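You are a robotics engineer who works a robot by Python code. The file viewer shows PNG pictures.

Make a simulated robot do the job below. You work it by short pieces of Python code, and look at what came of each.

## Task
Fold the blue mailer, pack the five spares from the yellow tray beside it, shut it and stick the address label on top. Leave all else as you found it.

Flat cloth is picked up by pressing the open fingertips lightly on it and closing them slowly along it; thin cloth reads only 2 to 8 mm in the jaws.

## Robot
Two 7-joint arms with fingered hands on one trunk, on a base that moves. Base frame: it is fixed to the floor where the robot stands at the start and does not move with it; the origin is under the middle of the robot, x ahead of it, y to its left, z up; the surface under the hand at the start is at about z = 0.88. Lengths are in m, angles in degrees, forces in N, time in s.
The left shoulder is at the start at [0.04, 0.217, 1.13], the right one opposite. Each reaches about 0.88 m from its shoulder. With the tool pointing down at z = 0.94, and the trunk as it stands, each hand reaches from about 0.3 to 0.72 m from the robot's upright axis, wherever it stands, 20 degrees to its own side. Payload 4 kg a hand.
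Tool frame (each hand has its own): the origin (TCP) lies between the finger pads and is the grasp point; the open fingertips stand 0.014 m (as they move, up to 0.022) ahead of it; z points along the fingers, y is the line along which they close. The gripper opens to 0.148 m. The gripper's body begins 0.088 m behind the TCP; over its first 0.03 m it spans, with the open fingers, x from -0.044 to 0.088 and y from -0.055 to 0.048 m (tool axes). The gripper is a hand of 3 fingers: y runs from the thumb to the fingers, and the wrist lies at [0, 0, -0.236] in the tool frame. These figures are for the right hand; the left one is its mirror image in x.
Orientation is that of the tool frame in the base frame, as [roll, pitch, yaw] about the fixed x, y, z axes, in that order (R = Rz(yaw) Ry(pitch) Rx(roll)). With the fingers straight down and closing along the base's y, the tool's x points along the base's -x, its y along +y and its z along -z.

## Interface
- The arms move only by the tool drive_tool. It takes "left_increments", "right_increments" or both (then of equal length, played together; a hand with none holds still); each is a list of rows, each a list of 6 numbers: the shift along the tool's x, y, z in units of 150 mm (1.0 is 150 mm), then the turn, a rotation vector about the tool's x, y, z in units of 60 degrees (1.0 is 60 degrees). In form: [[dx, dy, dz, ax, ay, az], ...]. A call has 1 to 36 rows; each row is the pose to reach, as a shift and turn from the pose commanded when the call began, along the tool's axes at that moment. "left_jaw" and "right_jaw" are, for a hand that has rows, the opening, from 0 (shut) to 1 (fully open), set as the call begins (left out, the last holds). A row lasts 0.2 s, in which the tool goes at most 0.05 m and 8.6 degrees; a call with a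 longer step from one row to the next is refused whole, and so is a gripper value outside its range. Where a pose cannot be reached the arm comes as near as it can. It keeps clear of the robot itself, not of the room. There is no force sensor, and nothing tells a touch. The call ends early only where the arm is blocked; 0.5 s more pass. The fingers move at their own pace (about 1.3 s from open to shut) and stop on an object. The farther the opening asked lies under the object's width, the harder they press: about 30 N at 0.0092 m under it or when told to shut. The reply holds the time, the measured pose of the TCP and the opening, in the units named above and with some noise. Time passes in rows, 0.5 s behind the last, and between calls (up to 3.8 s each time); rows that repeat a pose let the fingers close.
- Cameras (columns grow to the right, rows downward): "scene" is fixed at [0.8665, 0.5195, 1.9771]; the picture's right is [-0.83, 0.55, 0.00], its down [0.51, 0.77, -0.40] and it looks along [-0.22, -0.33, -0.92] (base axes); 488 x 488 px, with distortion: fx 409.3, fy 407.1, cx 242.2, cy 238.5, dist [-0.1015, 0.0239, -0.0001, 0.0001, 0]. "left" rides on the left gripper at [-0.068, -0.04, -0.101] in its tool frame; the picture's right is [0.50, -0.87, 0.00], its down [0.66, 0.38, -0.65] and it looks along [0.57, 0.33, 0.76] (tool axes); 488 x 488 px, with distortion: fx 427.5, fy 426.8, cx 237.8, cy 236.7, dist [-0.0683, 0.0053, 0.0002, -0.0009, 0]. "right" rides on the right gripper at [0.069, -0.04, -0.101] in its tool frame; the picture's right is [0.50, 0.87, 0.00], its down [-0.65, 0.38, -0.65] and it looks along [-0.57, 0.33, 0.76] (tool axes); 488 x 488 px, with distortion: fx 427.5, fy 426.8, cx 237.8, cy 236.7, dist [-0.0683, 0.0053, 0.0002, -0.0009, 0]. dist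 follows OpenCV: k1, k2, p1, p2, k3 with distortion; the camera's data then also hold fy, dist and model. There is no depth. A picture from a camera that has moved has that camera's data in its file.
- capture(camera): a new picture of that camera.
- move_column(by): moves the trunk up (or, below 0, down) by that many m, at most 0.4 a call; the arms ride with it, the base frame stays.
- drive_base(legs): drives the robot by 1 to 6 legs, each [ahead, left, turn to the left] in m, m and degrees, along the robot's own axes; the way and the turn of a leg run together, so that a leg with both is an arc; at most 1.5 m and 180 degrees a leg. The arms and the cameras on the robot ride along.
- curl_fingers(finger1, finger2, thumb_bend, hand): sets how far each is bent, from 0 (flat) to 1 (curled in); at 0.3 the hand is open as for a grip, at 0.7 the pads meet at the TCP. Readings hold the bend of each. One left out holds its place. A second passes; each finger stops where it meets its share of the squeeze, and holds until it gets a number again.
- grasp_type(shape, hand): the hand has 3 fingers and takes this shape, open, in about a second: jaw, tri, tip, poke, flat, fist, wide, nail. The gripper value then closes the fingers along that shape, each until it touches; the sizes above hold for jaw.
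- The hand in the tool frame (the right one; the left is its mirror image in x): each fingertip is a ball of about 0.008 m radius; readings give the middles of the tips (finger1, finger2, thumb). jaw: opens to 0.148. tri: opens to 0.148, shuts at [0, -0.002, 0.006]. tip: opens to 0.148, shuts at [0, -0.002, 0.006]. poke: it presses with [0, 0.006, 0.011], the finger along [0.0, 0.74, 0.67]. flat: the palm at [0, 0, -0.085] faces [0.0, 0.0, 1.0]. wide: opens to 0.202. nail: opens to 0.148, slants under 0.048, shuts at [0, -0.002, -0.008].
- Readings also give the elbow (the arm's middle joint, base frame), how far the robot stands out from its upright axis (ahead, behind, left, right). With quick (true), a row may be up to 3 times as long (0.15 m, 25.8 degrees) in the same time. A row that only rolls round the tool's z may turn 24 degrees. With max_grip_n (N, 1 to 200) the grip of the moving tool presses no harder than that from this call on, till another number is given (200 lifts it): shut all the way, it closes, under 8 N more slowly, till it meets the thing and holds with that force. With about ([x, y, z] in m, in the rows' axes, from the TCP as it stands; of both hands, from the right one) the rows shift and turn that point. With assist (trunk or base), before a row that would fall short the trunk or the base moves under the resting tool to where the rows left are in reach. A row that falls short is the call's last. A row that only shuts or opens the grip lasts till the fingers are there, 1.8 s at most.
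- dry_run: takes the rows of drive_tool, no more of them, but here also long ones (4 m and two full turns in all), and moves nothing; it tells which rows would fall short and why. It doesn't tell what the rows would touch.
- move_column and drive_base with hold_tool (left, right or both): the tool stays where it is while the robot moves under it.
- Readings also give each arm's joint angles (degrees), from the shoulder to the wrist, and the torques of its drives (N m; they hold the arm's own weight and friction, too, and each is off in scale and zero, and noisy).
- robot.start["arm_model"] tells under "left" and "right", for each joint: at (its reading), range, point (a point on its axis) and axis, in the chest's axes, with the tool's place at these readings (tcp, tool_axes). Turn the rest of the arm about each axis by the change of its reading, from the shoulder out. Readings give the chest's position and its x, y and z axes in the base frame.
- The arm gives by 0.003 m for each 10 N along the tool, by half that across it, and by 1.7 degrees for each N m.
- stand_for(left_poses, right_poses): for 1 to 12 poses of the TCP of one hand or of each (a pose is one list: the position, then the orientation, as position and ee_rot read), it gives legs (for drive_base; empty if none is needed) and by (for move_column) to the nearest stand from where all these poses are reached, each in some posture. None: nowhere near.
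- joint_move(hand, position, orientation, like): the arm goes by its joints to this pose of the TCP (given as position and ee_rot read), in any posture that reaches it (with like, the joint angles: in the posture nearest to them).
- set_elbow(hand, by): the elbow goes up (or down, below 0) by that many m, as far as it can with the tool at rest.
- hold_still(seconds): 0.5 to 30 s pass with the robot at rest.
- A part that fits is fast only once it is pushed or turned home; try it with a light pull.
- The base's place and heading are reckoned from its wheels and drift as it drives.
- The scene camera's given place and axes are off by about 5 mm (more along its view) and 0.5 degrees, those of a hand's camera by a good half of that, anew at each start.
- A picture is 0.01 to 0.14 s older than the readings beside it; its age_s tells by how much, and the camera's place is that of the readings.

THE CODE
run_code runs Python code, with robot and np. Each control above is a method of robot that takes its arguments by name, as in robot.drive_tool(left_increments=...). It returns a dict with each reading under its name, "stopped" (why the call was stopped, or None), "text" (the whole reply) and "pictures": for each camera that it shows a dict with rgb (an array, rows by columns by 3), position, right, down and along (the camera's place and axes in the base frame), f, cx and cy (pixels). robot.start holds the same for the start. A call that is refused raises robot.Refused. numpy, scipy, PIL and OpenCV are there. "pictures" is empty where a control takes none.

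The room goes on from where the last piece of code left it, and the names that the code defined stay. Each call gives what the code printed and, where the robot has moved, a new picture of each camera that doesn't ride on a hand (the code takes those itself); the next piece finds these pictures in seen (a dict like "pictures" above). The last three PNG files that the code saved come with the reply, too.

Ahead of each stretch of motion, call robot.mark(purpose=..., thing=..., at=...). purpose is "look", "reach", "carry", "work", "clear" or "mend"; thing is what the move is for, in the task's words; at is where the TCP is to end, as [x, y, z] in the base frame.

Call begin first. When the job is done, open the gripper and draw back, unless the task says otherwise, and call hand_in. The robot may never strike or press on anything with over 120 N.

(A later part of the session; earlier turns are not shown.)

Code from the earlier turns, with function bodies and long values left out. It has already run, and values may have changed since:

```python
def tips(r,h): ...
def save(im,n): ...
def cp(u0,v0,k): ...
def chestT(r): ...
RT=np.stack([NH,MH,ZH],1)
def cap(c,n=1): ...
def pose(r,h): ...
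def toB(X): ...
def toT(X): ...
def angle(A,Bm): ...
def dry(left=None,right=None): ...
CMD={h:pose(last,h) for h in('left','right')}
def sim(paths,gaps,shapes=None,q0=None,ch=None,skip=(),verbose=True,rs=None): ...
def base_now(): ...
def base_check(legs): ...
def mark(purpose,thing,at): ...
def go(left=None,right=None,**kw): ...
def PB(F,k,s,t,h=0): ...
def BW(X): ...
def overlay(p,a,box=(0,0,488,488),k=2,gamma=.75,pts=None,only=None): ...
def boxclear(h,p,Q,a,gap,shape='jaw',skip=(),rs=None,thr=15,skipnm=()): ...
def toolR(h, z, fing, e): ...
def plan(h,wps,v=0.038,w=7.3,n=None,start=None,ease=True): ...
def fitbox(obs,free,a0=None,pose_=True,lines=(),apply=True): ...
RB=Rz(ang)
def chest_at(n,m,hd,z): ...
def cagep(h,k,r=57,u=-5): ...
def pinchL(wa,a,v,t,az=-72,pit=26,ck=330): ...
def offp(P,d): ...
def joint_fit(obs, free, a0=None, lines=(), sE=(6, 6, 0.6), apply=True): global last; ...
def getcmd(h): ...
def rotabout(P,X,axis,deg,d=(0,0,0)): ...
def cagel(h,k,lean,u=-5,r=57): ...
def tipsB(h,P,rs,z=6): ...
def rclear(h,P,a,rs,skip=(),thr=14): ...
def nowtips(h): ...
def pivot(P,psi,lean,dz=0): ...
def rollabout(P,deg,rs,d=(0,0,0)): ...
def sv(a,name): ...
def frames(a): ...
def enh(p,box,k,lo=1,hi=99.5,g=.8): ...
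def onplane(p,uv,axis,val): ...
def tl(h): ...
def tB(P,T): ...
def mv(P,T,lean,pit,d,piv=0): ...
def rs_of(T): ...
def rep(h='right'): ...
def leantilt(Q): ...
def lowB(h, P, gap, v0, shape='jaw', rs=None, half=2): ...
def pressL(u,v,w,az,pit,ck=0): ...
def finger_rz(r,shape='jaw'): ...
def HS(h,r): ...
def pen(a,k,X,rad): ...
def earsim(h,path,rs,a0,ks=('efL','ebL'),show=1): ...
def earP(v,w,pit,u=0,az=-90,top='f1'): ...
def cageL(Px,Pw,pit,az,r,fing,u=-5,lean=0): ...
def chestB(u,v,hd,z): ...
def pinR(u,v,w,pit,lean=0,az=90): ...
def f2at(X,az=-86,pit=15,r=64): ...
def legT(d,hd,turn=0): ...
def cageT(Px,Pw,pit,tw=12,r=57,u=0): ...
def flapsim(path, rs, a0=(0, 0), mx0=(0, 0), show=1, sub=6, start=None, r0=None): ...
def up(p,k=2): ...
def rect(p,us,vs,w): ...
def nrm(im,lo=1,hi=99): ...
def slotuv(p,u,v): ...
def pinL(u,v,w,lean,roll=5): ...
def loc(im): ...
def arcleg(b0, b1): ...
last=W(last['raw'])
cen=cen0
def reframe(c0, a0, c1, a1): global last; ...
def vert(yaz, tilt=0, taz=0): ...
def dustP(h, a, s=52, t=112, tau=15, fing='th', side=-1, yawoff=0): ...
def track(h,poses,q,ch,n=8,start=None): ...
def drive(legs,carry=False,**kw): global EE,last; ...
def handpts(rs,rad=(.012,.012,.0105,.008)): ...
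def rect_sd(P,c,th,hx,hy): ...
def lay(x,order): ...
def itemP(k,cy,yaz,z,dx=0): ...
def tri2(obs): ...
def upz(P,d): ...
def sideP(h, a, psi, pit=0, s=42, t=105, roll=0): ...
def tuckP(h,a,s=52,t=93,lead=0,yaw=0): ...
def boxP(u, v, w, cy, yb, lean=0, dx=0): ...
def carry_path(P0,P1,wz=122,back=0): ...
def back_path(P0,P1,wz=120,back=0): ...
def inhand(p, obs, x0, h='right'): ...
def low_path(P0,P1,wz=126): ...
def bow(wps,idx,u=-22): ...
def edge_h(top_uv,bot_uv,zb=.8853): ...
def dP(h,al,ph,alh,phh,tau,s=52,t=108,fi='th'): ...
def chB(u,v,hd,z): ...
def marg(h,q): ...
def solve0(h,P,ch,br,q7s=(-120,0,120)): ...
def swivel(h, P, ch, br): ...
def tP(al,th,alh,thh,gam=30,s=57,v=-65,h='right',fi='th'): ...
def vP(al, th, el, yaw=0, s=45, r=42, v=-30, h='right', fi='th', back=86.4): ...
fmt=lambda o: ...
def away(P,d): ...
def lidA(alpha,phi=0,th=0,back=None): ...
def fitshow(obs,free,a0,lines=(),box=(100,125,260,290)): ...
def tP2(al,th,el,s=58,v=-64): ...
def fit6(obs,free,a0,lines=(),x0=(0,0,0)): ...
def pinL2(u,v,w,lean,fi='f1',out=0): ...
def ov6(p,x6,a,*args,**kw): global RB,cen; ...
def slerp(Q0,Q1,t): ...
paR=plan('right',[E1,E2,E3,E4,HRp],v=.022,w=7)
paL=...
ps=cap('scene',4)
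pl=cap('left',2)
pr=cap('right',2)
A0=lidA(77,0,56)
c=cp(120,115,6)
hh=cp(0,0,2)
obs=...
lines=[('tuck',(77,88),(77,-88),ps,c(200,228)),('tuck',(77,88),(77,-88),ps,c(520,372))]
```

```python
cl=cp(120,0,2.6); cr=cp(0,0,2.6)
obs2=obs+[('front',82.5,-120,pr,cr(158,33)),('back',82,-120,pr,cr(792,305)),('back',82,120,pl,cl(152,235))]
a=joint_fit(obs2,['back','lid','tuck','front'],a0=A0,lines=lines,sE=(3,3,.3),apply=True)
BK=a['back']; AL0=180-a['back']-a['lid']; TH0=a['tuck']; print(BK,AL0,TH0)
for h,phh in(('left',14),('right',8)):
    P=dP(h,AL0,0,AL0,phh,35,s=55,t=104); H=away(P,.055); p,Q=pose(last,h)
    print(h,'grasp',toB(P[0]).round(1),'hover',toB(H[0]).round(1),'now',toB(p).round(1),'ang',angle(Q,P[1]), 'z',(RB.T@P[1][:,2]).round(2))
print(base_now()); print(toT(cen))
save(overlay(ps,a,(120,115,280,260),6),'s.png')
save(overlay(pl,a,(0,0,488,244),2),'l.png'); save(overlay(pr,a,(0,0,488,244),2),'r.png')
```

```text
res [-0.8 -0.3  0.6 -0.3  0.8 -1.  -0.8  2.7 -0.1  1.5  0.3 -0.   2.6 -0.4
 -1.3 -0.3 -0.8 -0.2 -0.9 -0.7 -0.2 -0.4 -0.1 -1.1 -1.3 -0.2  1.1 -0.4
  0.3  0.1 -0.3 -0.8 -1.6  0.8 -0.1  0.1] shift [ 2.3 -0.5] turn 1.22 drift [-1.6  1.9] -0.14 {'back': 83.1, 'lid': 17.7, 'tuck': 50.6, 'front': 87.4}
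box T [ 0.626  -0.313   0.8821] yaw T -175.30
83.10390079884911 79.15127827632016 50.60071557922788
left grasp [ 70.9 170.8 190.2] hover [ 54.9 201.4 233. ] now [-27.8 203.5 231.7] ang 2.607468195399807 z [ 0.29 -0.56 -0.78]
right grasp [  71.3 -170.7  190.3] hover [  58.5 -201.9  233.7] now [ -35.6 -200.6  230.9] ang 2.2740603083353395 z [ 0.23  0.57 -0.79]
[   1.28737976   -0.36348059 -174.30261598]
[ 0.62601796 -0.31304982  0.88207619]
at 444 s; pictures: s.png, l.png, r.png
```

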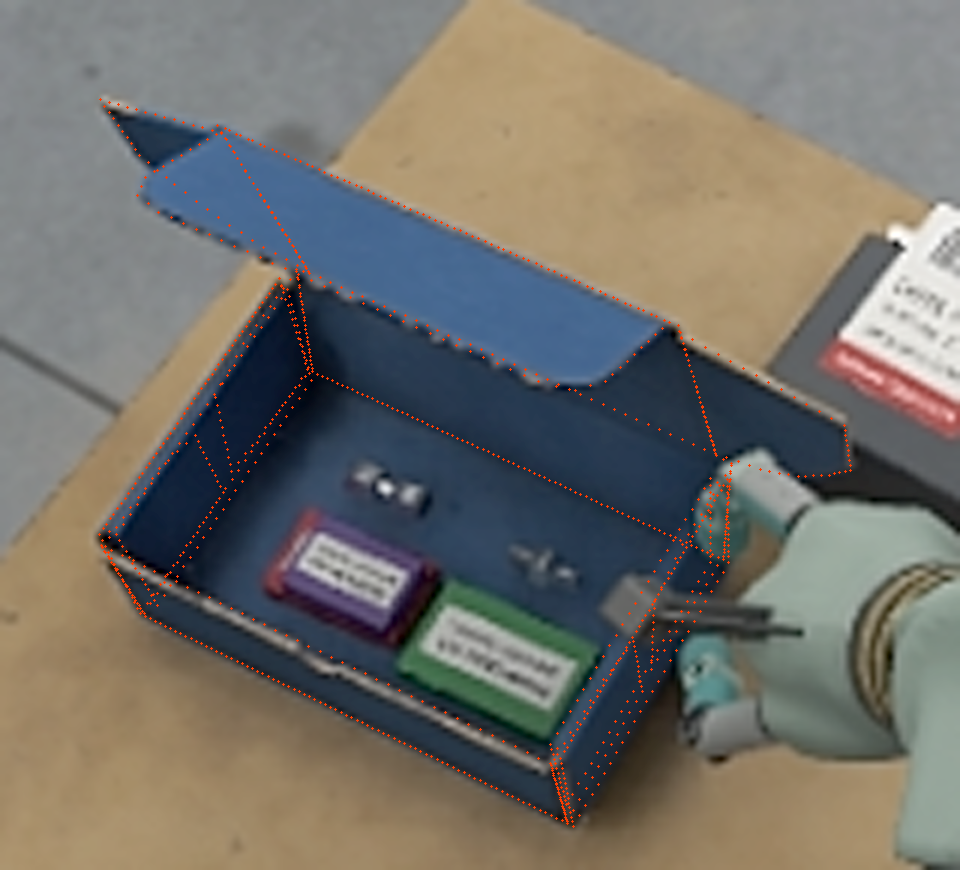

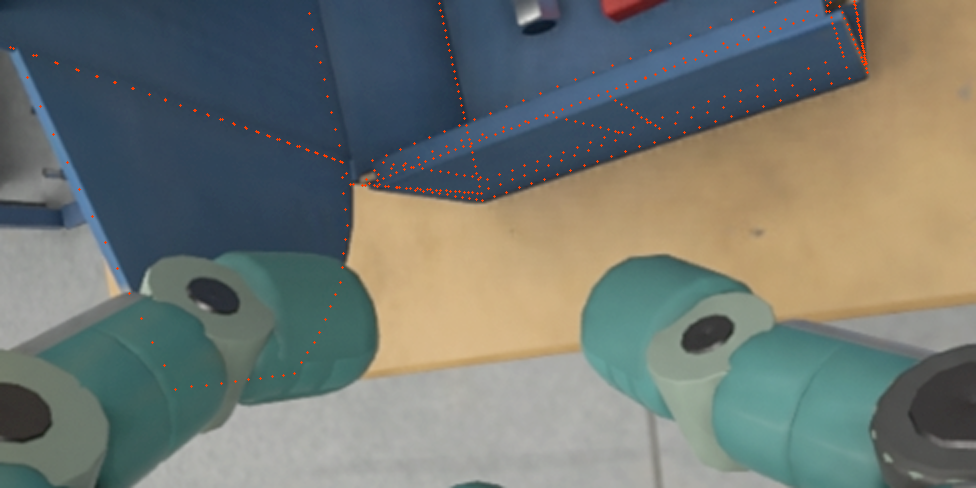

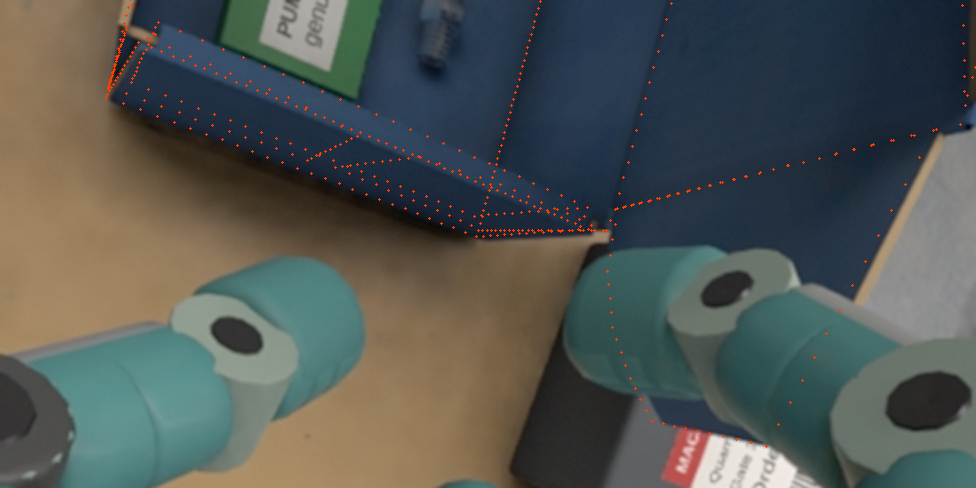

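```python
A1=lidA(AL0,0,TH0)
b0=base_now(); fw=np.array([np.cos(np.radians(b0[2])),np.sin(np.radians(b0[2]))])
for d in (0,.02,.04,.06,.08,.09):
    o=[]
    for h,sh in(('left','wide'),('right','jaw')):
        p,Q=pose(last,h); pp=p+RT@np.r_[fw*d,0]
        o.append(h+' '+str(toB(pp).round(0))+' '+boxclear(h,pp,Q,A1,.036,thr=40))
    print(d,o)
print(nowtips('left'),nowtips('right'))
legs=[[.08,0,0]]; tr=base_check(legs)
```

```text
0 ['left [-28. 204. 232.] ', 'right [ -36. -201.  231.] ']
0.02 ['left [ -8. 204. 232.] ', 'right [ -16. -200.  231.] ']
0.04 ['left [ 12. 204. 232.] ', 'right [   4. -200.  231.] ']
0.06 ['left [ 32. 205. 232.] dustL:34f1tip', 'right [  24. -200.  231.] dustR:35f2tip']
0.08 ['left [ 52. 205. 232.] dustL:30f1tip', 'right [  44. -199.  231.] dustR:26f2tip']
0.09 ['left [ 62. 205. 232.] dustL:27thtip', 'right [  54. -199.  231.] dustR:25f2tip']
[[ 0.80266576 -0.18168682  1.126     ]
 [ 0.82176899 -0.21162119  1.099     ]
 [ 0.84063108 -0.17155597  1.104     ]] [[0.63155059 0.14172561 1.127     ]
 [0.6134439  0.17266341 1.1       ]
 [0.65845397 0.16981846 1.104     ]]
end [   1.208   -0.371 -174.303] min table dist 0.318 {('right', 'easel'): (np.float64(0.102), 'f2')}
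at 444 s; pictures: scene
```

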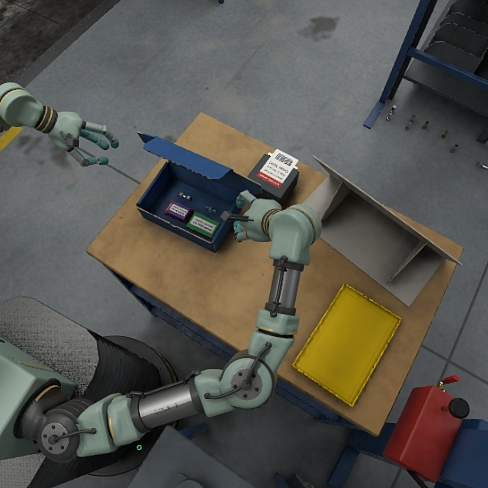

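```python
def dP2(h,al,ph,alh,phh,back,tau=35,s=55,t=104,fi='th'):
    k='dustL' if h=='left' else 'dustR'; o,e1,e2,n=frames(lidA(alh,phh,0,back))[k]
    z=-e2*np.cos(np.radians(tau))-e1*np.sin(np.radians(tau)); Q=toolR(h,z,fi,n)
    return BW(PB(frames(lidA(al,ph,0,back)),k,s,t,-.8))-Q@[0,-.002 if fi=='th' else 0,.006],Q
def keysD(h):
    return [(AL0,0,AL0,14 if h=='left' else 10,BK),(81,3,80,30,BK),(82,18,80,48,BK),(82,40,80,64,BK),(82,70,80,64,BK),(81,100,78,58,BK),(68,100,75,55,84),(57,100,73,52,85),(50,100,70,52,86),(43,100,68,52,86)]
b1=tr[-1]; chN=chest_at(b1[0],b1[1],b1[2],chestT(last)[0][2])
for h in ('left','right'):
    Ps=[dP2(h,*k) for k in keysD(h)]; p,Q=pose(last,h); P0=(p+RT@np.r_[fw*.08,0],Q)
    out=track(h,Ps,np.array(last[h+'_joint angles'],float),chN,start=P0)
    for k,P,(q,e,P_) in zip(keysD(h),Ps,out):
        print(h[0],np.round(k,0),toB(P[0]).round(0),q.round(0),'e %.4f'%e,boxclear(h,*P,lidA(k[0],k[1],TH0,k[4]),.002,skip=('dustL','dustR'),thr=25))
```

```text
l [79.  0. 79. 14. 83.] [ 71. 171. 190.] [  98.   28.  -81.   73.  -97.   79. -148.] e 0.0001 
l [81.  3. 80. 30. 83.] [ 70. 171. 190.] [  99.   30.  -84.   83. -106.   72. -119.] e 0.0000 
l [82. 18. 80. 48. 83.] [ 57. 168. 188.] [ 102.   31.  -88.   96. -121.   71.  -85.] e 0.0000 
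l [82. 40. 80. 64. 83.] [ 38. 158. 186.] [ 105.   29.  -92.  104. -135.   79.  -58.] e 0.0000 
l [82. 70. 80. 64. 83.] [ 21. 135. 183.] [ 108.   26.  -95.  106. -136.   79.  -52.] e 0.0000 tuck:24cam
l [ 81. 100.  78.  58.  83.] [ 17. 107. 182.] [ 108.   24.  -96.  106. -135.   74.  -53.] e 0.0000 tuck:15f1
l [ 68 100  75  55  84] [ -4. 107. 163.] [ 107.   25.  -99.  114. -142.   74.  -48.] e 0.0001 lid:24f1 tuck:11f1
l [ 57 100  73  52  85] [-18. 107. 145.] [ 105.   27. -100.  118. -148.   73.  -47.] e 0.0000 lid:15f1 tuck:8f1
l [ 50 100  70  52  86] [-26. 107. 132.] [ 104.   27. -101.  122. -156.   76.  -43.] e 0.0001 lid:11f1 tuck:7f1
l [ 43 100  68  52  86] [-31. 107. 119.] [ 114.   22. -118.  124. -160.   66.  -24.] e 0.0024 lid:8f1 tuck:7f1 efL:22f2 outL:17f2 topL:15f2 inL:16f2
r [79.  0. 79. 10. 83.] [  71. -171.  190.] [  97.   45.  -77.   59.  144. -100.   55.] e 0.0001 
r [81.  3. 80. 30. 83.] [  70. -171.  190.] [ 93.  51. -72.  76. 128. -86.  79.] e 0.0000 
r [82. 18. 80. 48. 83.] [  57. -168.  188.] [ 92.  56. -72.  93. 112. -79. 106.] e 0.0000 
r [82. 40. 80. 64. 83.] [  38. -158.  186.] [ 93.  58. -75. 106.  99. -81. 137.] e 0.0000 
r [82. 70. 80. 64. 83.] [  21. -135.  183.] [ 93.  57. -74. 111.  97. -83. 143.] e 0.0000 tuck:24cam
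r [ 81. 100.  78.  58.  83.] [  17. -107.  182.] [ 91.  55. -72. 113.  96. -81. 140.] e 0.0000 tuck:15f1
r [ 68 100  75  55  84] [  -4. -107.  163.] [ 86.  59. -70. 119.  90. -78. 138.] e 0.0001 lid:24f1 tuck:11f1
r [ 57 100  73  52  85] [ -18. -107.  145.] [ 80.  61. -68. 123.  86. -75. 135.] e 0.0000 lid:15f1 tuck:8f1
r [ 50 100  70  52  86] [ -26. -107.  132.] [ 75.  63. -65. 127.  79. -73. 137.] e 0.0000 lid:11f1 tuck:7f1
r [ 43 100  68  52  86] [ -31. -107.  119.] [ 69.  63. -61. 129.  74. -72. 137.] e 0.0000 lid:8f1 tuck:7f1 efR:22f2 outR:17f2 topR:15f2 inR:15f2
at 444 s; pictures: none, as the robot has not moved
```

```python
HR=away(dP2('right',*keysD('right')[0]),.055)
mark('reach','dust flaps of the blue mailer',HR[0])
b=drive([[.08,0,0]])
ps=cap('scene',4); pl=cap('left',2); pr=cap('right',2)
A1=lidA(AL0,0,TH0)
save(overlay(ps,A1,(120,115,280,260),6),'s.png')
save(overlay(pl,A1,(0,0,488,488),2),'l.png'); save(overlay(pr,A1,(0,0,488,488),2),'r.png')
for h in CMD: print(h,toB(pose(last,h)[0]).round(1),toB(CMD[h][0]).round(1))
```

```text
base [   1.2034   -0.3693 -174.5026]
left [ 50.7 205.4 232. ] [ 54.1 201.2 232.1]
right [  46.2 -198.3  234. ] [  46.6 -202.1  232.9]
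at 446 s; pictures: scene, s.png, l.png, r.png
```

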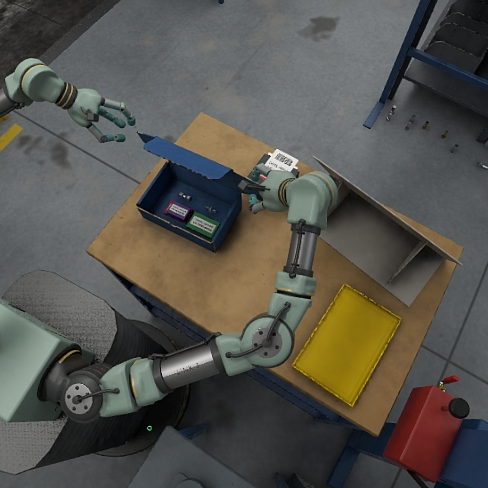

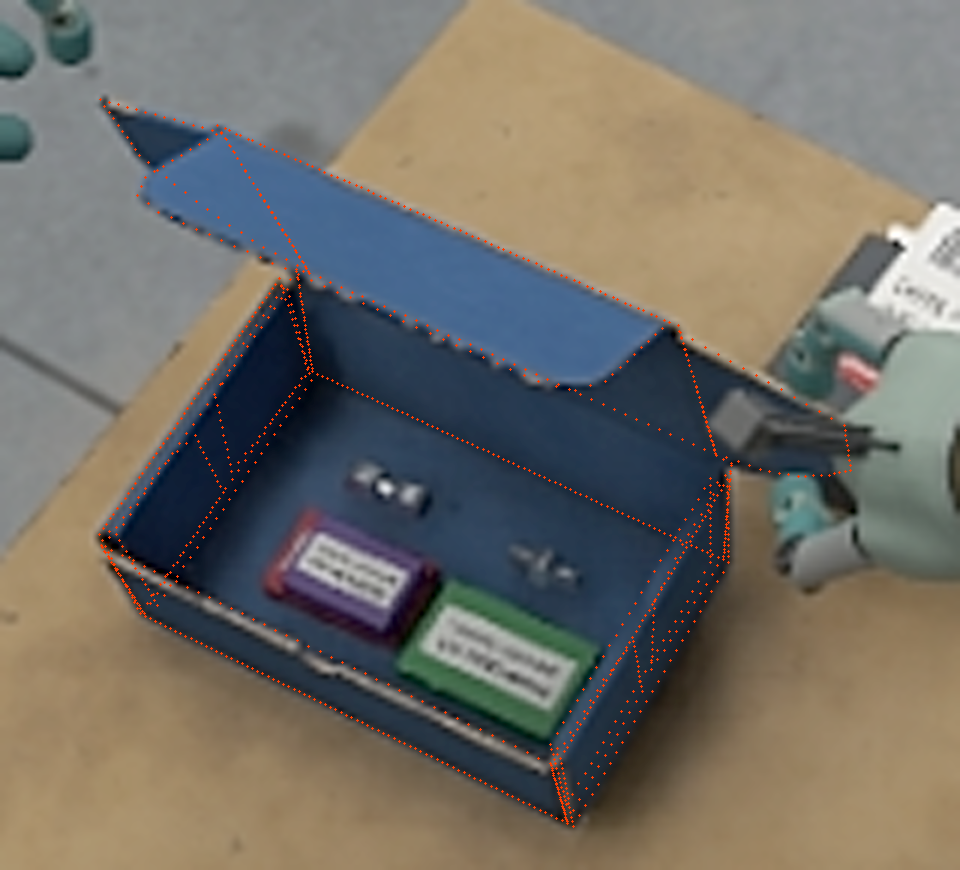

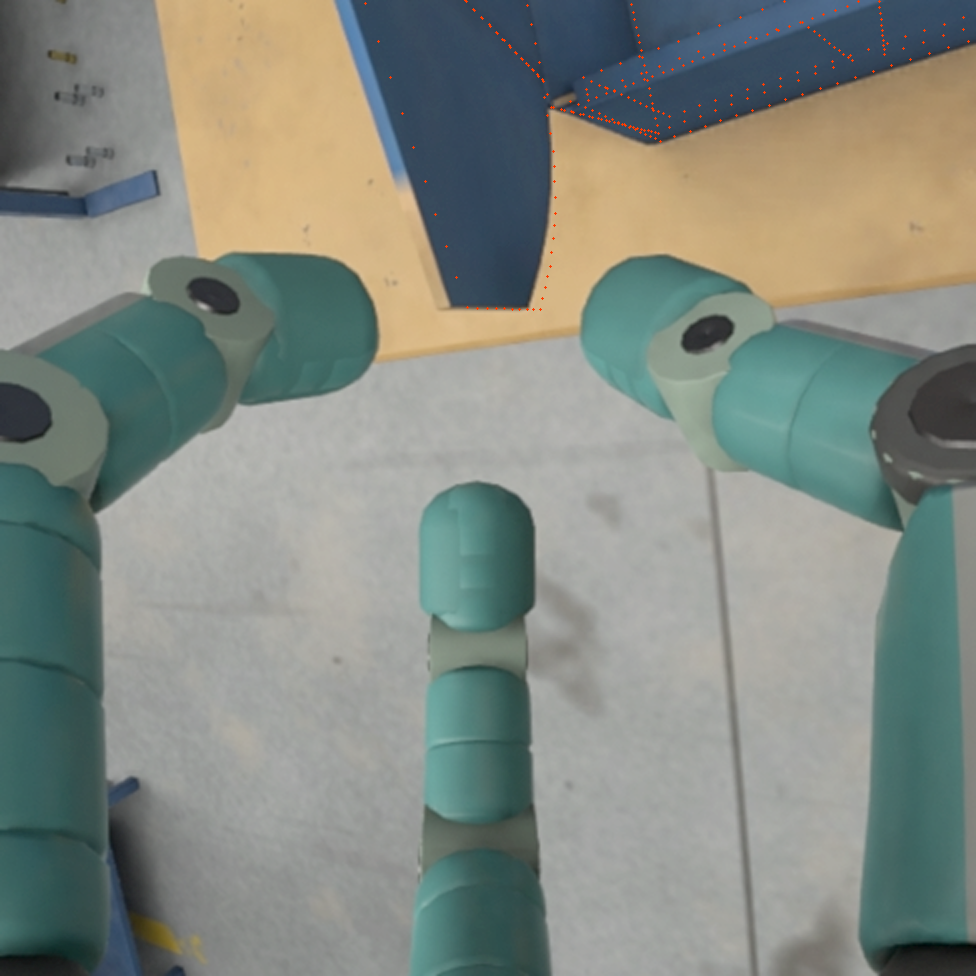

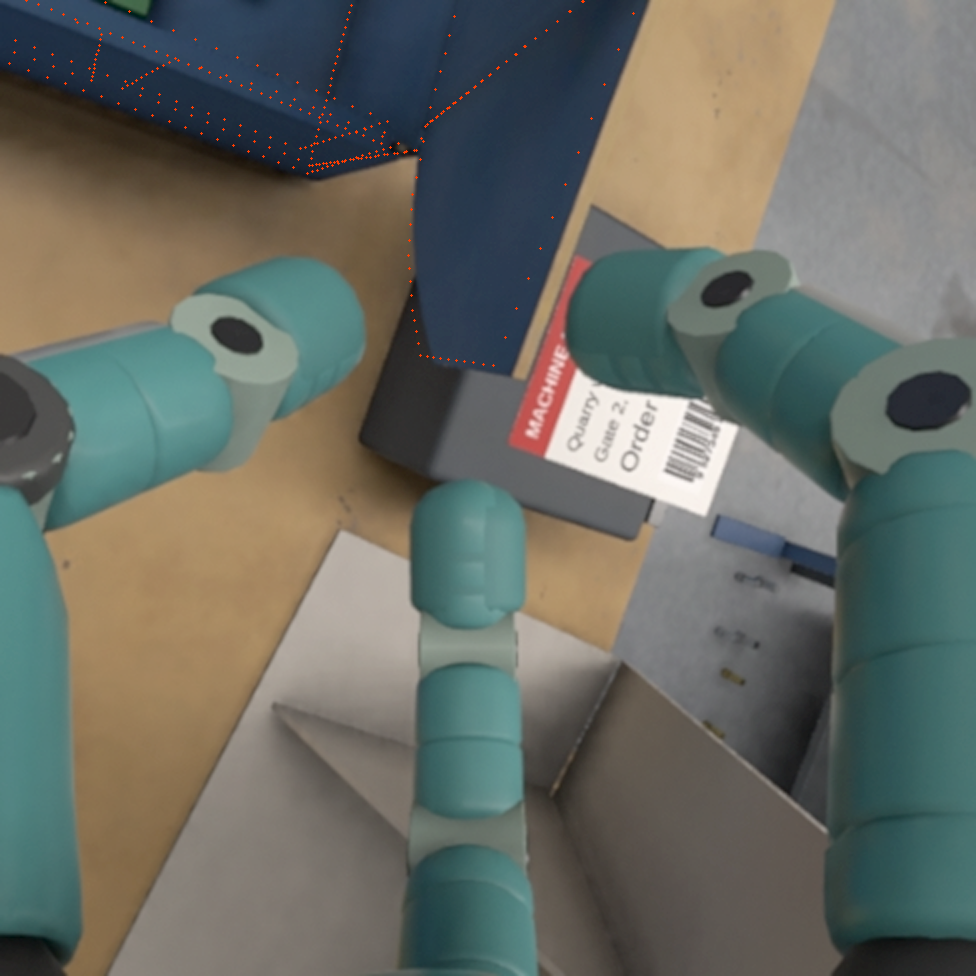

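```python
obsS=[o for o in obs if o[3]['cam']=='scene']
obsH=[('dustL',74,122,pl,hh(446,308)),('dustL',74,67,pl,hh(530,308)),('base',79.5,123,pl,hh(652,145)),('back',82,120,pl,hh(553,106)),
('dustR',74,122,pr,hh(514,375)),('dustR',74,67,pr,hh(430,362)),('base',79.5,-123,pr,hh(314,180)),('back',82,-120,pr,hh(416,154))]
a=joint_fit(obsS+obsH,['back','lid','tuck','front','dustL','dustR'],a0=A1,lines=lines,sE=(5,5,.4),apply=True)
BK=a['back']; AL0=180-a['back']-a['lid']; TH0=a['tuck']; print(BK,AL0,TH0)
save(overlay(pl,a,(100,0,388,200),3),'l.png'); save(overlay(pr,a,(100,0,388,200),3),'r.png')
```

```text
res [-0.8 -0.6  0.3 -0.   0.3 -0.2 -0.5  2.   0.2  0.7  0.2 -0.3  2.3 -0.3
 -1.3 -0.7  0.3 -0.1 -0.4  0.1 -0.1 -0.7 -0.6 -0.5  0.2 -0.   0.7 -0.2
 -0.6 -0.6 -0.6 -0.6  0.1 -0.1] shift [0.2 0. ] turn -0.30 drift [-2.7  0.5] -0.03 {'back': 86.1, 'lid': 13.8, 'tuck': 50.4, 'front': 87.9, 'dustL': -1.0, 'dustR': -3.1}
box T [ 0.6259 -0.3131  0.8821] yaw T -175.60
86.11125515042633 80.06173786840088 50.367570913782785
at 446 s; pictures: l.png, r.png
```

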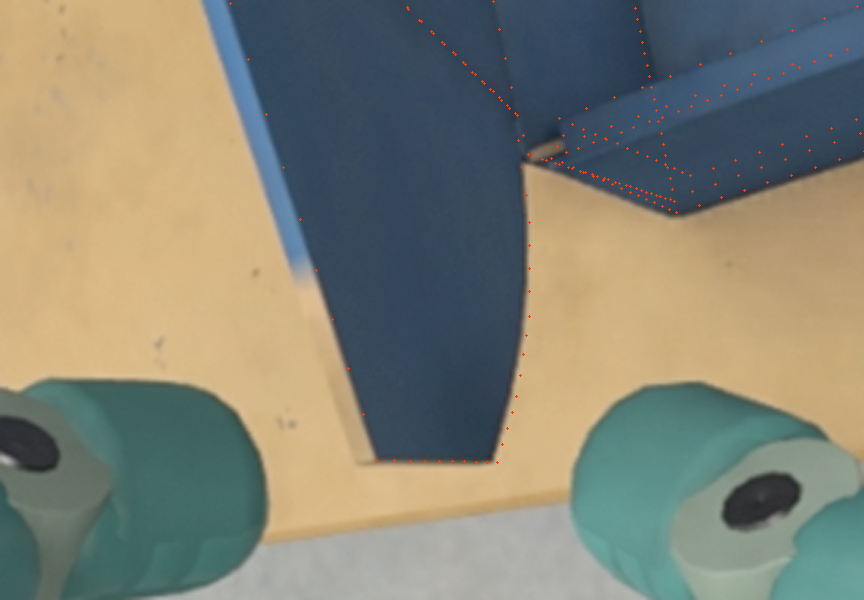

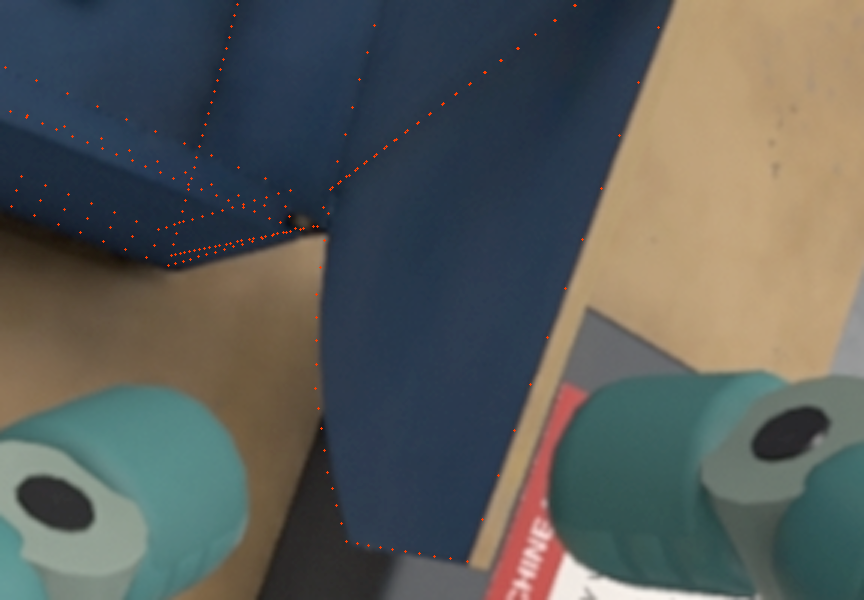

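```python
for h in CMD: getcmd(h)
PH0={'left':a['dustL'],'right':a['dustR']}; A2=dict(a)
G={h:dP2(h,AL0,PH0[h],AL0,14 if h=='left' else 10,BK) for h in CMD}
pa={h:plan(h,[away(G[h],.032),G[h]],n=4) for h in CMD}
for h in CMD:
    for P in pa[h]: print(h,toB(P[0]).round(0),boxclear(h,*P,A2,.036,thr=25))
sim(pa,{'left':.036,'right':.036})
mark('reach','dust flaps of the blue mailer',G['right'][0])
r=go(left=pa['left'],right=pa['right'])
ps=cap('scene',2); pl=cap('left',2); pr=cap('right',2)
save(overlay(ps,A2,(100,105,290,260),5),'s.png')
save(np.hstack([overlay(pl,A2,(0,0,488,488),1),overlay(pr,A2,(0,0,488,488),1)]),'h.png')
for h in CMD:
    k='dustL' if h=='left' else 'dustR'; o,e1,e2,n=frames(A2)[k]
    print(h,[np.round([(x-o)@e1,(x-o)@e2,(x-o)@n+.8],1) for x in toB(tips(last,h))])
```

```text
left cmd-meas [ 0.4 -0.5  0.4] 0.0
right cmd-meas [-1.  -1.1 -0.4] 0.0
left [ 53. 199. 227.] dustL:23f1tip
left [ 62. 186. 213.] dustL:11f2tip
left [ 68. 175. 198.] dustL:4f2tip
left [ 69. 171. 191.] dustL:2f2tip
right [  53. -196.  228.] dustR:20f2tip
right [  65. -187.  214.] dustR:11f1tip
right [  70. -175.  199.] dustR:4f2tip
right [  71. -171.  191.] dustR:2f2tip
left 4 rows err 0.0001 q [  98.   29.  -80.   74.  -98.   81. -148.] elb [ 0.87 -0.77  1.18] wr [ 0.65 -0.61  1.26]
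right 4 rows err 0.0001 q [100.  45. -82.  60. 147. -98.  55.] elb [0.85 0.05 1.18] wr [ 0.59 -0.01  1.26]
   
left B [ 70.7 170.7 190.6] err [ 1.5 -0.1 -0.5] ang 0.2 gap 0.0361 q [  98.   28.  -79.   74.  -99.   81. -148.] elbT [ 0.87 -0.77  1.19]
right B [  72.6 -170.7  191.2] err [ 1.2 -0.1 -0.3] ang 0.3 gap 0.0362 q [101.  46. -85.  60. 149. -96.  53.] elbT [0.85 0.06 1.19]
left [array([ 40.7, 116.5, -20.6]), array([ 76. ,  91.1, -11.8]), array([ 49.6, 103.7,  21.9])]
right [array([ 40.3, 118.1, -19.7]), array([ 76. ,  90.5, -11. ]), array([ 50.2, 103.4,  22.7])]
at 448 s; pictures: scene, s.png, h.png
```

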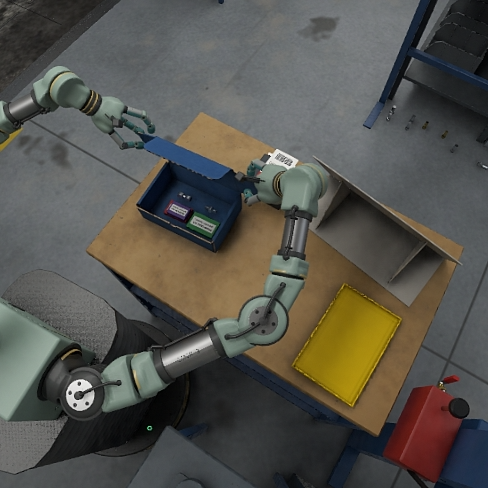

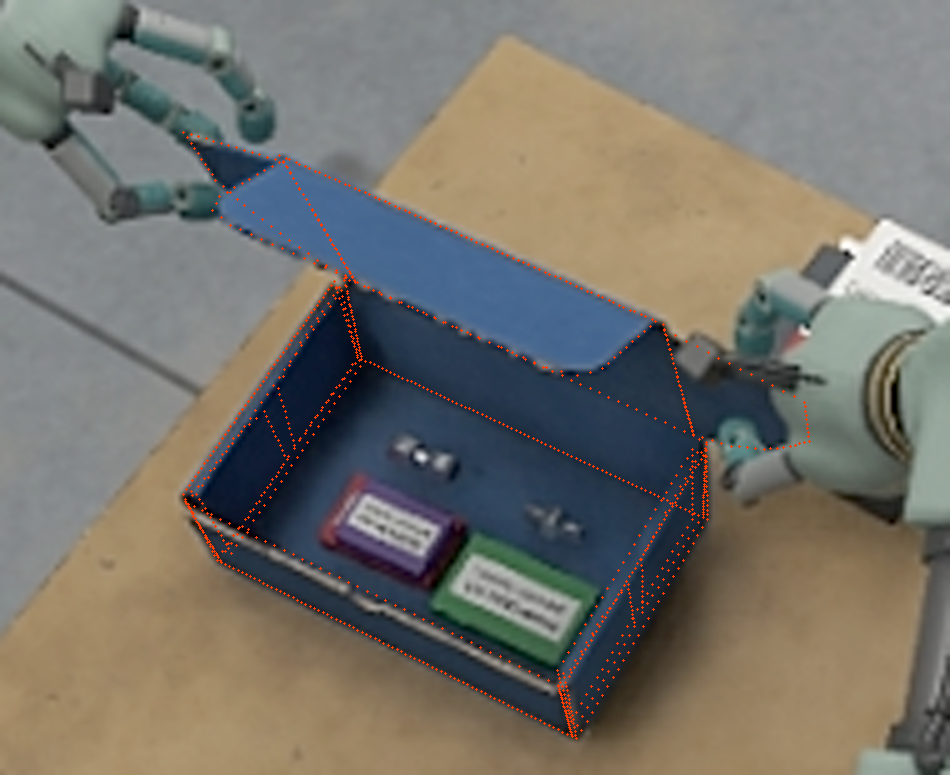

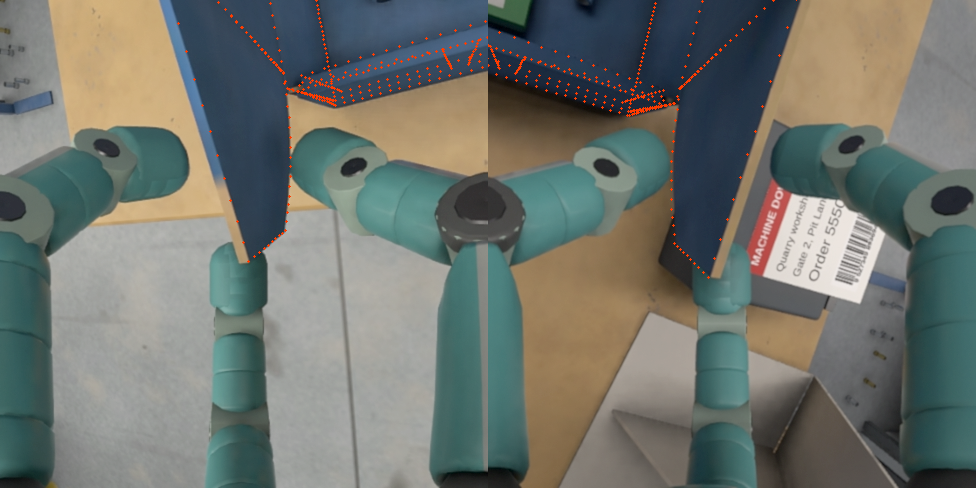

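```python
def keysD(h):
    p0=PH0[h]
    return [(81,p0+3,80,30,BK),(82,p0*.7+17,80,48,BK),(82.5,p0*.4+40,80,64,BK),(82.5,70,80,64,BK),(82,100,78,58,BK),(68,100,75,55,86),(57,100,73,52,86.5),(50,100,70,52,87),(45,100,68,52,87)]
pa={h:[CMD[h]]*3+plan(h,[dP2(h,*k) for k in keysD(h)[:3]],n=10) for h in CMD}
print([len(p) for p in pa.values()]); sim(pa,{'left':.002,'right':.002})
print(dry(pa['left'],pa['right']))
r0=last
mark('work','dust flaps of the blue mailer (fold inward)',pa['right'][-1][0])
r=go(left=pa['left'],right=pa['right'],left_jaw=0,right_jaw=0,max_grip_n=35)
ps=cap('scene',3); pl=cap('left',2); pr=cap('right',2)
A3=lidA(82.5,40,TH0,BK)
save(overlay(ps,A3,(100,105,290,260),5),'s.png')
save(np.hstack([overlay(pl,A3,(0,0,488,488),1),overlay(pr,A3,(0,0,488,488),1)]),'h.png')
```

```text
[13, 13]
left 13 rows err 0.0000 q [ 104.   30.  -89.  106. -137.   82.  -59.] elb [ 0.88 -0.77  1.21] wr [ 0.76 -0.52  1.24]
right 13 rows err 0.0001 q [101.  59. -85. 108.  98. -75. 138.] elb [0.91 0.12 1.17] wr [ 0.73 -0.09  1.24]
   
DRY: ok
True
left B [ 33.6 158.  186.9] err [-0.8 -0.2  0.5] ang 0.6 gap 0.0046 q [ 101.   30.  -85.  106. -140.   86.  -62.] elbT [ 0.88 -0.78  1.2 ]
right B [  36.8 -158.8  186. ] err [ 1.8 -0.1 -0.4] ang 0.5 gap 0.0021 q [ 113.   59. -101.  107.   99.  -66.  135.] elbT [0.92 0.12 1.21]
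at 452 s; pictures: scene, s.png, h.png
```

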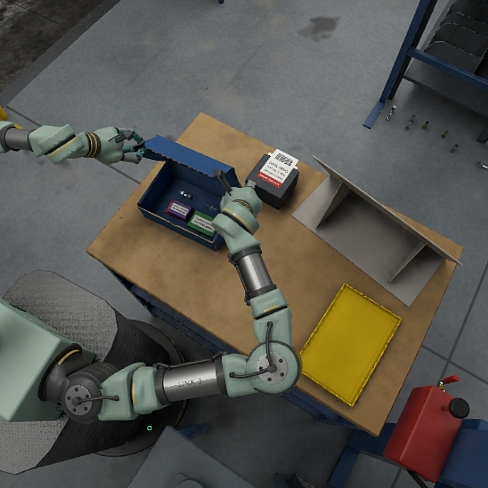

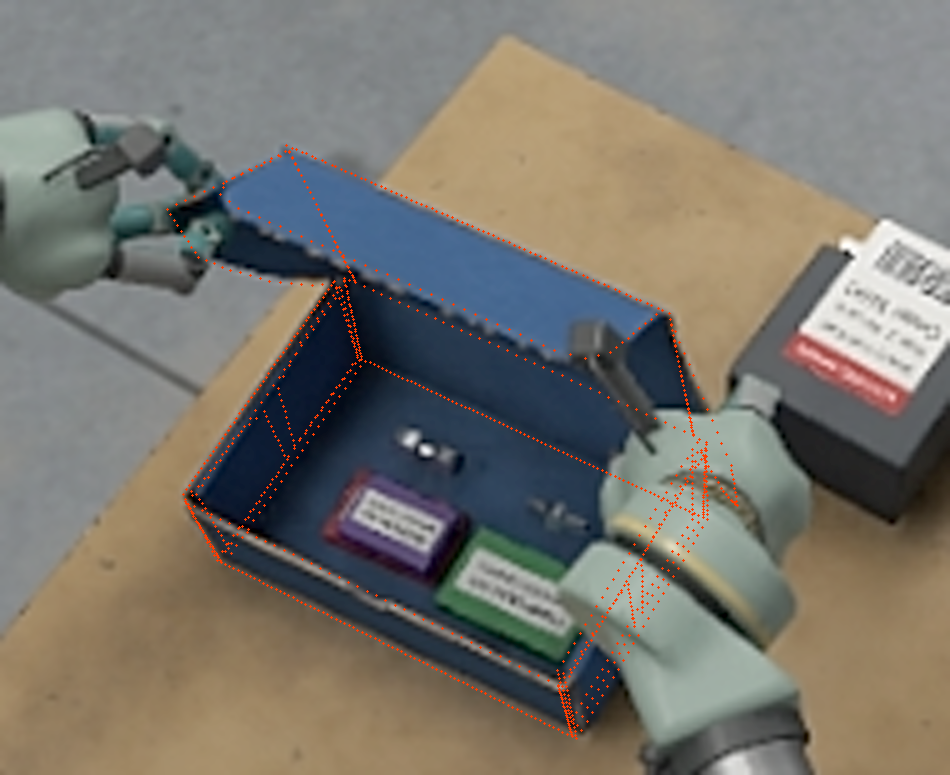

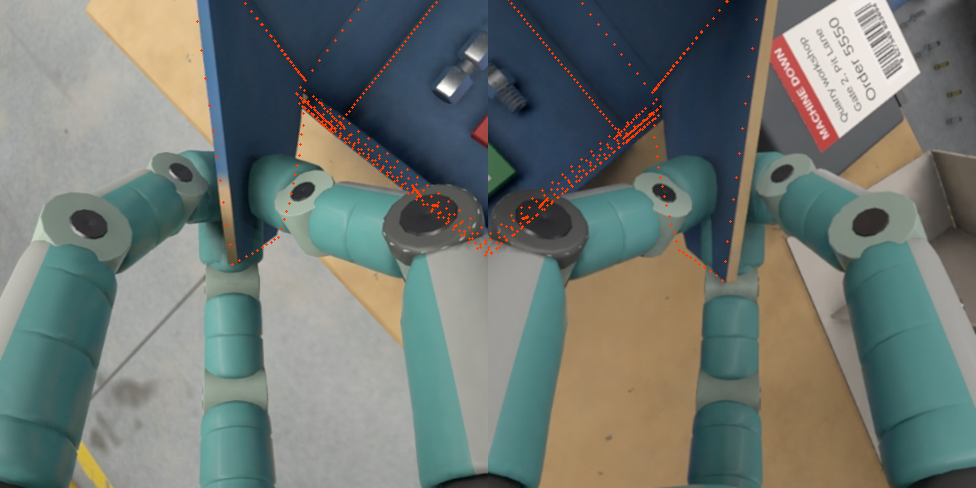

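```python
pa={h:plan(h,[dP2(h,*k) for k in [(82.5,55,80,65,BK),(82.5,70,80,64,BK),(82.5,85,79,61,BK),(82,100,78,58,BK)]],n=6) for h in CMD}
sim(pa,{'left':.002,'right':.002}); print(dry(pa['left'],pa['right']))
mark('work','dust flaps of the blue mailer (fold inward)',pa['right'][-1][0])
r=go(left=pa['left'],right=pa['right'])
ps=cap('scene',3); pl=cap('left',2); pr=cap('right',2)
A3=lidA(82,100,TH0,BK)
save(overlay(ps,A3,(100,105,290,260),5),'s.png')
save(overlay(pl,A3,(60,0,428,260),2.6),'l.png'); save(overlay(pr,A3,(60,0,428,260),2.6),'r.png')
```

```text
left 6 rows err 0.0000 q [ 104.   25.  -89.  108. -140.   82.  -58.] elb [ 0.87 -0.75  1.21] wr [ 0.78 -0.48  1.23]
right 6 rows err 0.0000 q [108.  56. -94. 114.  94. -69. 141.] elb [0.9  0.11 1.2 ] wr [ 0.75 -0.12  1.23]
   
DRY: ok
True
left B [ 13.7 110.1 182.6] err [-0.4  3.4 -0.5] ang 1.0 gap 0.004 q [ 102.   25.  -86.  108. -142.   87.  -60.] elbT [ 0.86 -0.75  1.2 ]
right B [  16.1 -112.   182.8] err [ 2.  -5.3 -0.3] ang 1.1 gap 0.0013 q [ 113.   56. -100.  114.   94.  -66.  141.] elbT [0.91 0.11 1.21]
at 454 s; pictures: scene, s.png, l.png, r.png
```

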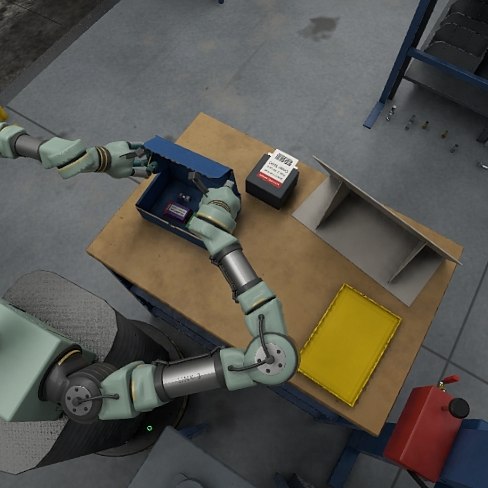

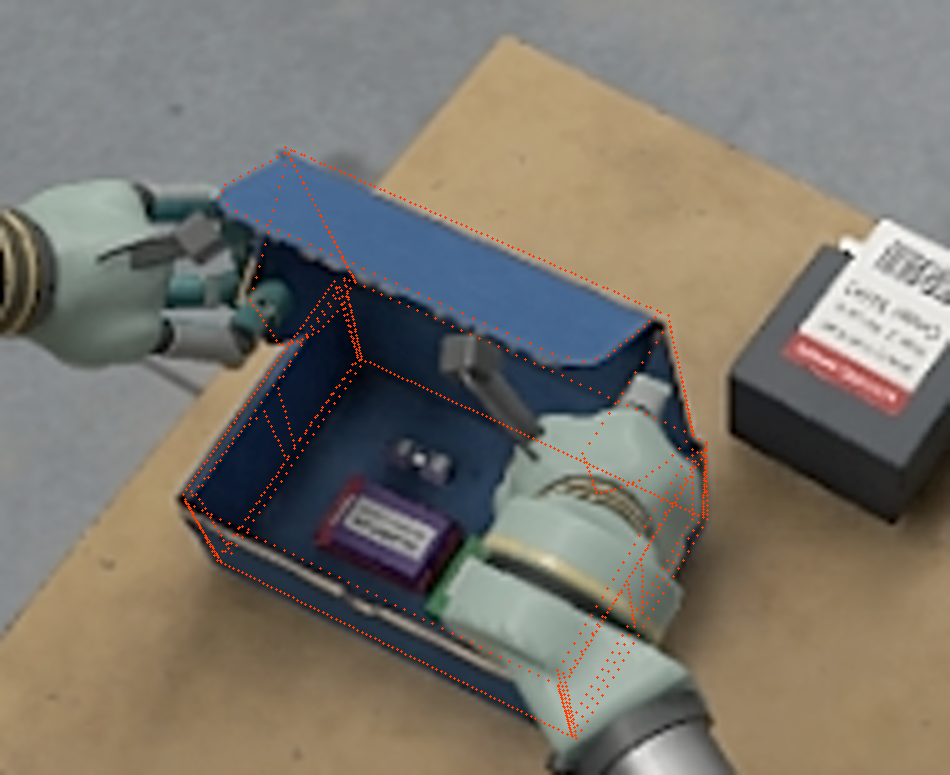

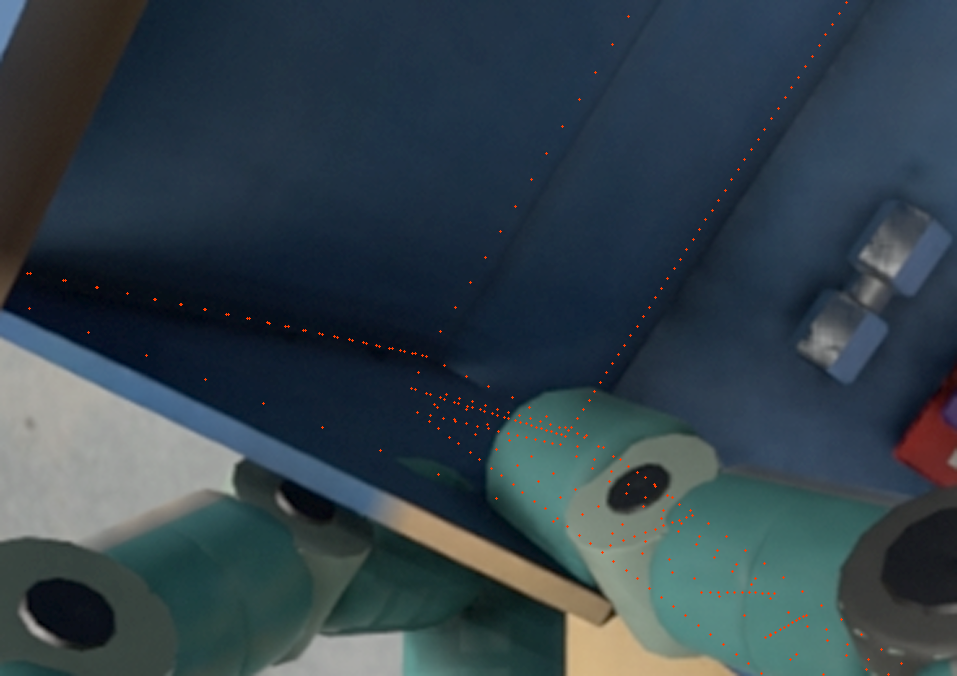

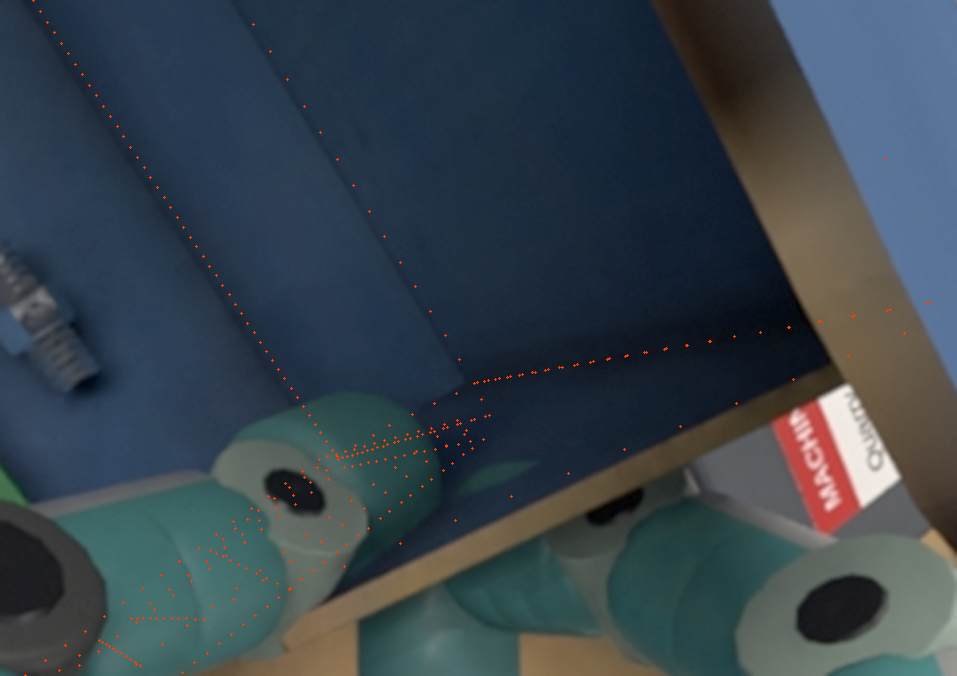

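```python
c5=cp(100,105,5); c26=cp(60,0,2.6)
obs=[('front',82.5,120,ps,c5(180,500)),('tuck',0,108,ps,c5(283,153)),('lid',154,-112,ps,c5(663,323)),('base',-79.5,123,ps,c5(216,568)),
('dustL',74,122,pl,c26(605,612)),('dustR',74,122,pr,c26(290,640)),('lid',0,112,pl,c26(445,355)),('lid',0,-112,pr,c26(467,383))]
lines=[('dustL',(0,147),(74,122),pl,c26(5,325)),('dustL',(0,147),(74,122),pl,c26(300,462)),('dustR',(0,147),(74,122),pr,c26(830,378)),('dustR',(0,147),(74,122),pr,c26(560,505)),
('lid',(0,112),(0,-112),pl,c26(660,0)),('lid',(0,112),(0,-112),pr,c26(232,0)),('base',(79.5,112),(79.5,-112),pl,c26(875,0)),('base',(79.5,112),(79.5,-112),pl,c26(620,385)),
('front',(82.5,120),(82.5,-120),ps,c5(520,680)),('tuck',(77,88),(77,-88),ps,c5(260,238)),('tuck',(77,88),(77,-88),ps,c5(540,358))]
a=fitbox(obs,['back','lid','tuck','dustL','dustR'],a0={**A3,'front':87.9},lines=lines,apply=False)
print(180-a['back']-a['lid'])
for h in CMD:
    print(h,toB(tips(last,h)).round(1)); 
    try: rep(h)
    except Exception as e: print(e)
```

```text
res [-0.3  2.1  1.  -0.2  0.7 -1.3 -0.8 -0.   0.6 -0.5 -0.  -1.8 -3.9  3.3
 -0.3  1.7 -0.3 -1.1  2.2  1.7  2.3 -1.9  0.8 -0.6  0.4  0.5 -0.5] shift B [-5.3 -0. ] turn 0.18 {'back': np.float64(84.7), 'lid': np.float64(12.9), 'tuck': np.float64(54.6), 'dustL': np.float64(96.4), 'dustR': np.float64(97.8)}
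82.39610107605782
left [[ 18.9 113.2 182.1]
 [ 14.  112.4 174.2]
 [ 10.4  98.6 177.7]]
[[18.9, 113.2, 182.1], [14.0, 112.4, 174.2], [10.4, 98.6, 177.7]] [0.73, 0.7, 0.67] F [-6.9  7.7  1.8] other [  16.1 -112.   182.8] []
right [[  22.  -117.2  181.4]
 [  17.4 -116.4  174. ]
 [  15.4 -100.9  177.5]]
[[22.0, -117.2, 181.4], [17.4, -116.4, 174.0], [15.4, -100.9, 177.5]] [0.72, 0.7, 0.69] F [-10.1 -12.4   5.3] other [ 13.7 110.1 182.6] []
at 454 s; pictures: none, as the robot has not moved
```

```python
a=fitbox(obs,['back','lid','tuck','dustL','dustR'],a0={**A3,'front':87.9},lines=lines,apply=True)
BK=a['back']; TH0=a['tuck']
for h in CMD:
    k='dustL' if h=='left' else 'dustR'; o,e1,e2,n=frames(a)[k]; p,Q=pose(last,h); x=toB(p+Q@[0,-.002,.006])-o
    print(h,round(x@e1,1),round(x@e2,1),round(x@n+.8,1))
KS=[(72,100,76,57,85),(62,100,74,55,85.5),(54,100,72,54,86),(48,100,70,54,86.5)]
pa={h:plan(h,[dP2(h,*k,s=53,t=105) for k in KS],n=8) for h in CMD}
for h in CMD:
    for k in KS: print(h,k,toB(dP2(h,*k,s=53,t=105)[0]).round(0),boxclear(h,*dP2(h,*k,s=53,t=105),lidA(k[0],k[1],TH0,k[4]),.002,skip=('dustL','dustR'),thr=25))
    print(toB(CMD[h][0]).round(1))
sim(pa,{'left':.002,'right':.002}); print(dry(pa['left'],pa['right']))
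```

```text
res [-0.3  2.1  1.  -0.2  0.7 -1.3 -0.8 -0.   0.6 -0.5 -0.  -1.8 -3.9  3.3
 -0.3  1.7 -0.3 -1.1  2.2  1.7  2.3 -1.9  0.8 -0.6  0.4  0.5 -0.5] shift B [-5.3 -0. ] turn 0.18 {'back': np.float64(84.7), 'lid': np.float64(12.9), 'tuck': np.float64(54.6), 'dustL': np.float64(96.4), 'dustR': np.float64(97.8)}
box T [ 0.6311 -0.3126  0.8821] yaw T -175.42
left 52.1 102.8 0.3
right 50.0 102.8 -2.6
left (72, 100, 76, 57, 85) [  2. 107. 171.] tuck:9f1
left (62, 100, 74, 55, 85.5) [-12. 107. 156.] lid:17f1 tuck:7f1
left (54, 100, 72, 54, 86) [-22. 107. 142.] lid:12f1 tuck:6f1
left (48, 100, 70, 54, 86.5) [-28. 107. 130.] lid:9f1 tuck:6f1
[ 19.7 106.7 183.2]
right (72, 100, 76, 57, 85) [   2. -107.  171.] tuck:9f1
right (62, 100, 74, 55, 85.5) [ -12. -107.  156.] lid:17f1 tuck:7f1
right (54, 100, 72, 54, 86) [ -22. -107.  142.] lid:12f1 tuck:6f1
right (48, 100, 70, 54, 86.5) [ -28. -107.  130.] lid:9f1 tuck:6f1
[  19.  -106.8  183.2]
left 8 rows err 0.0001 q [ 101.   27.  -98.  125. -160.   83.  -44.] elb [ 0.87 -0.76  1.19] wr [ 0.85 -0.48  1.16]
right 8 rows err 0.0000 q [ 95.  65. -91. 130.  72. -64. 146.] elb [0.94 0.14 1.15] wr [ 0.82 -0.11  1.16]
   
DRY: ok
True
at 454 s; pictures: scene
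```

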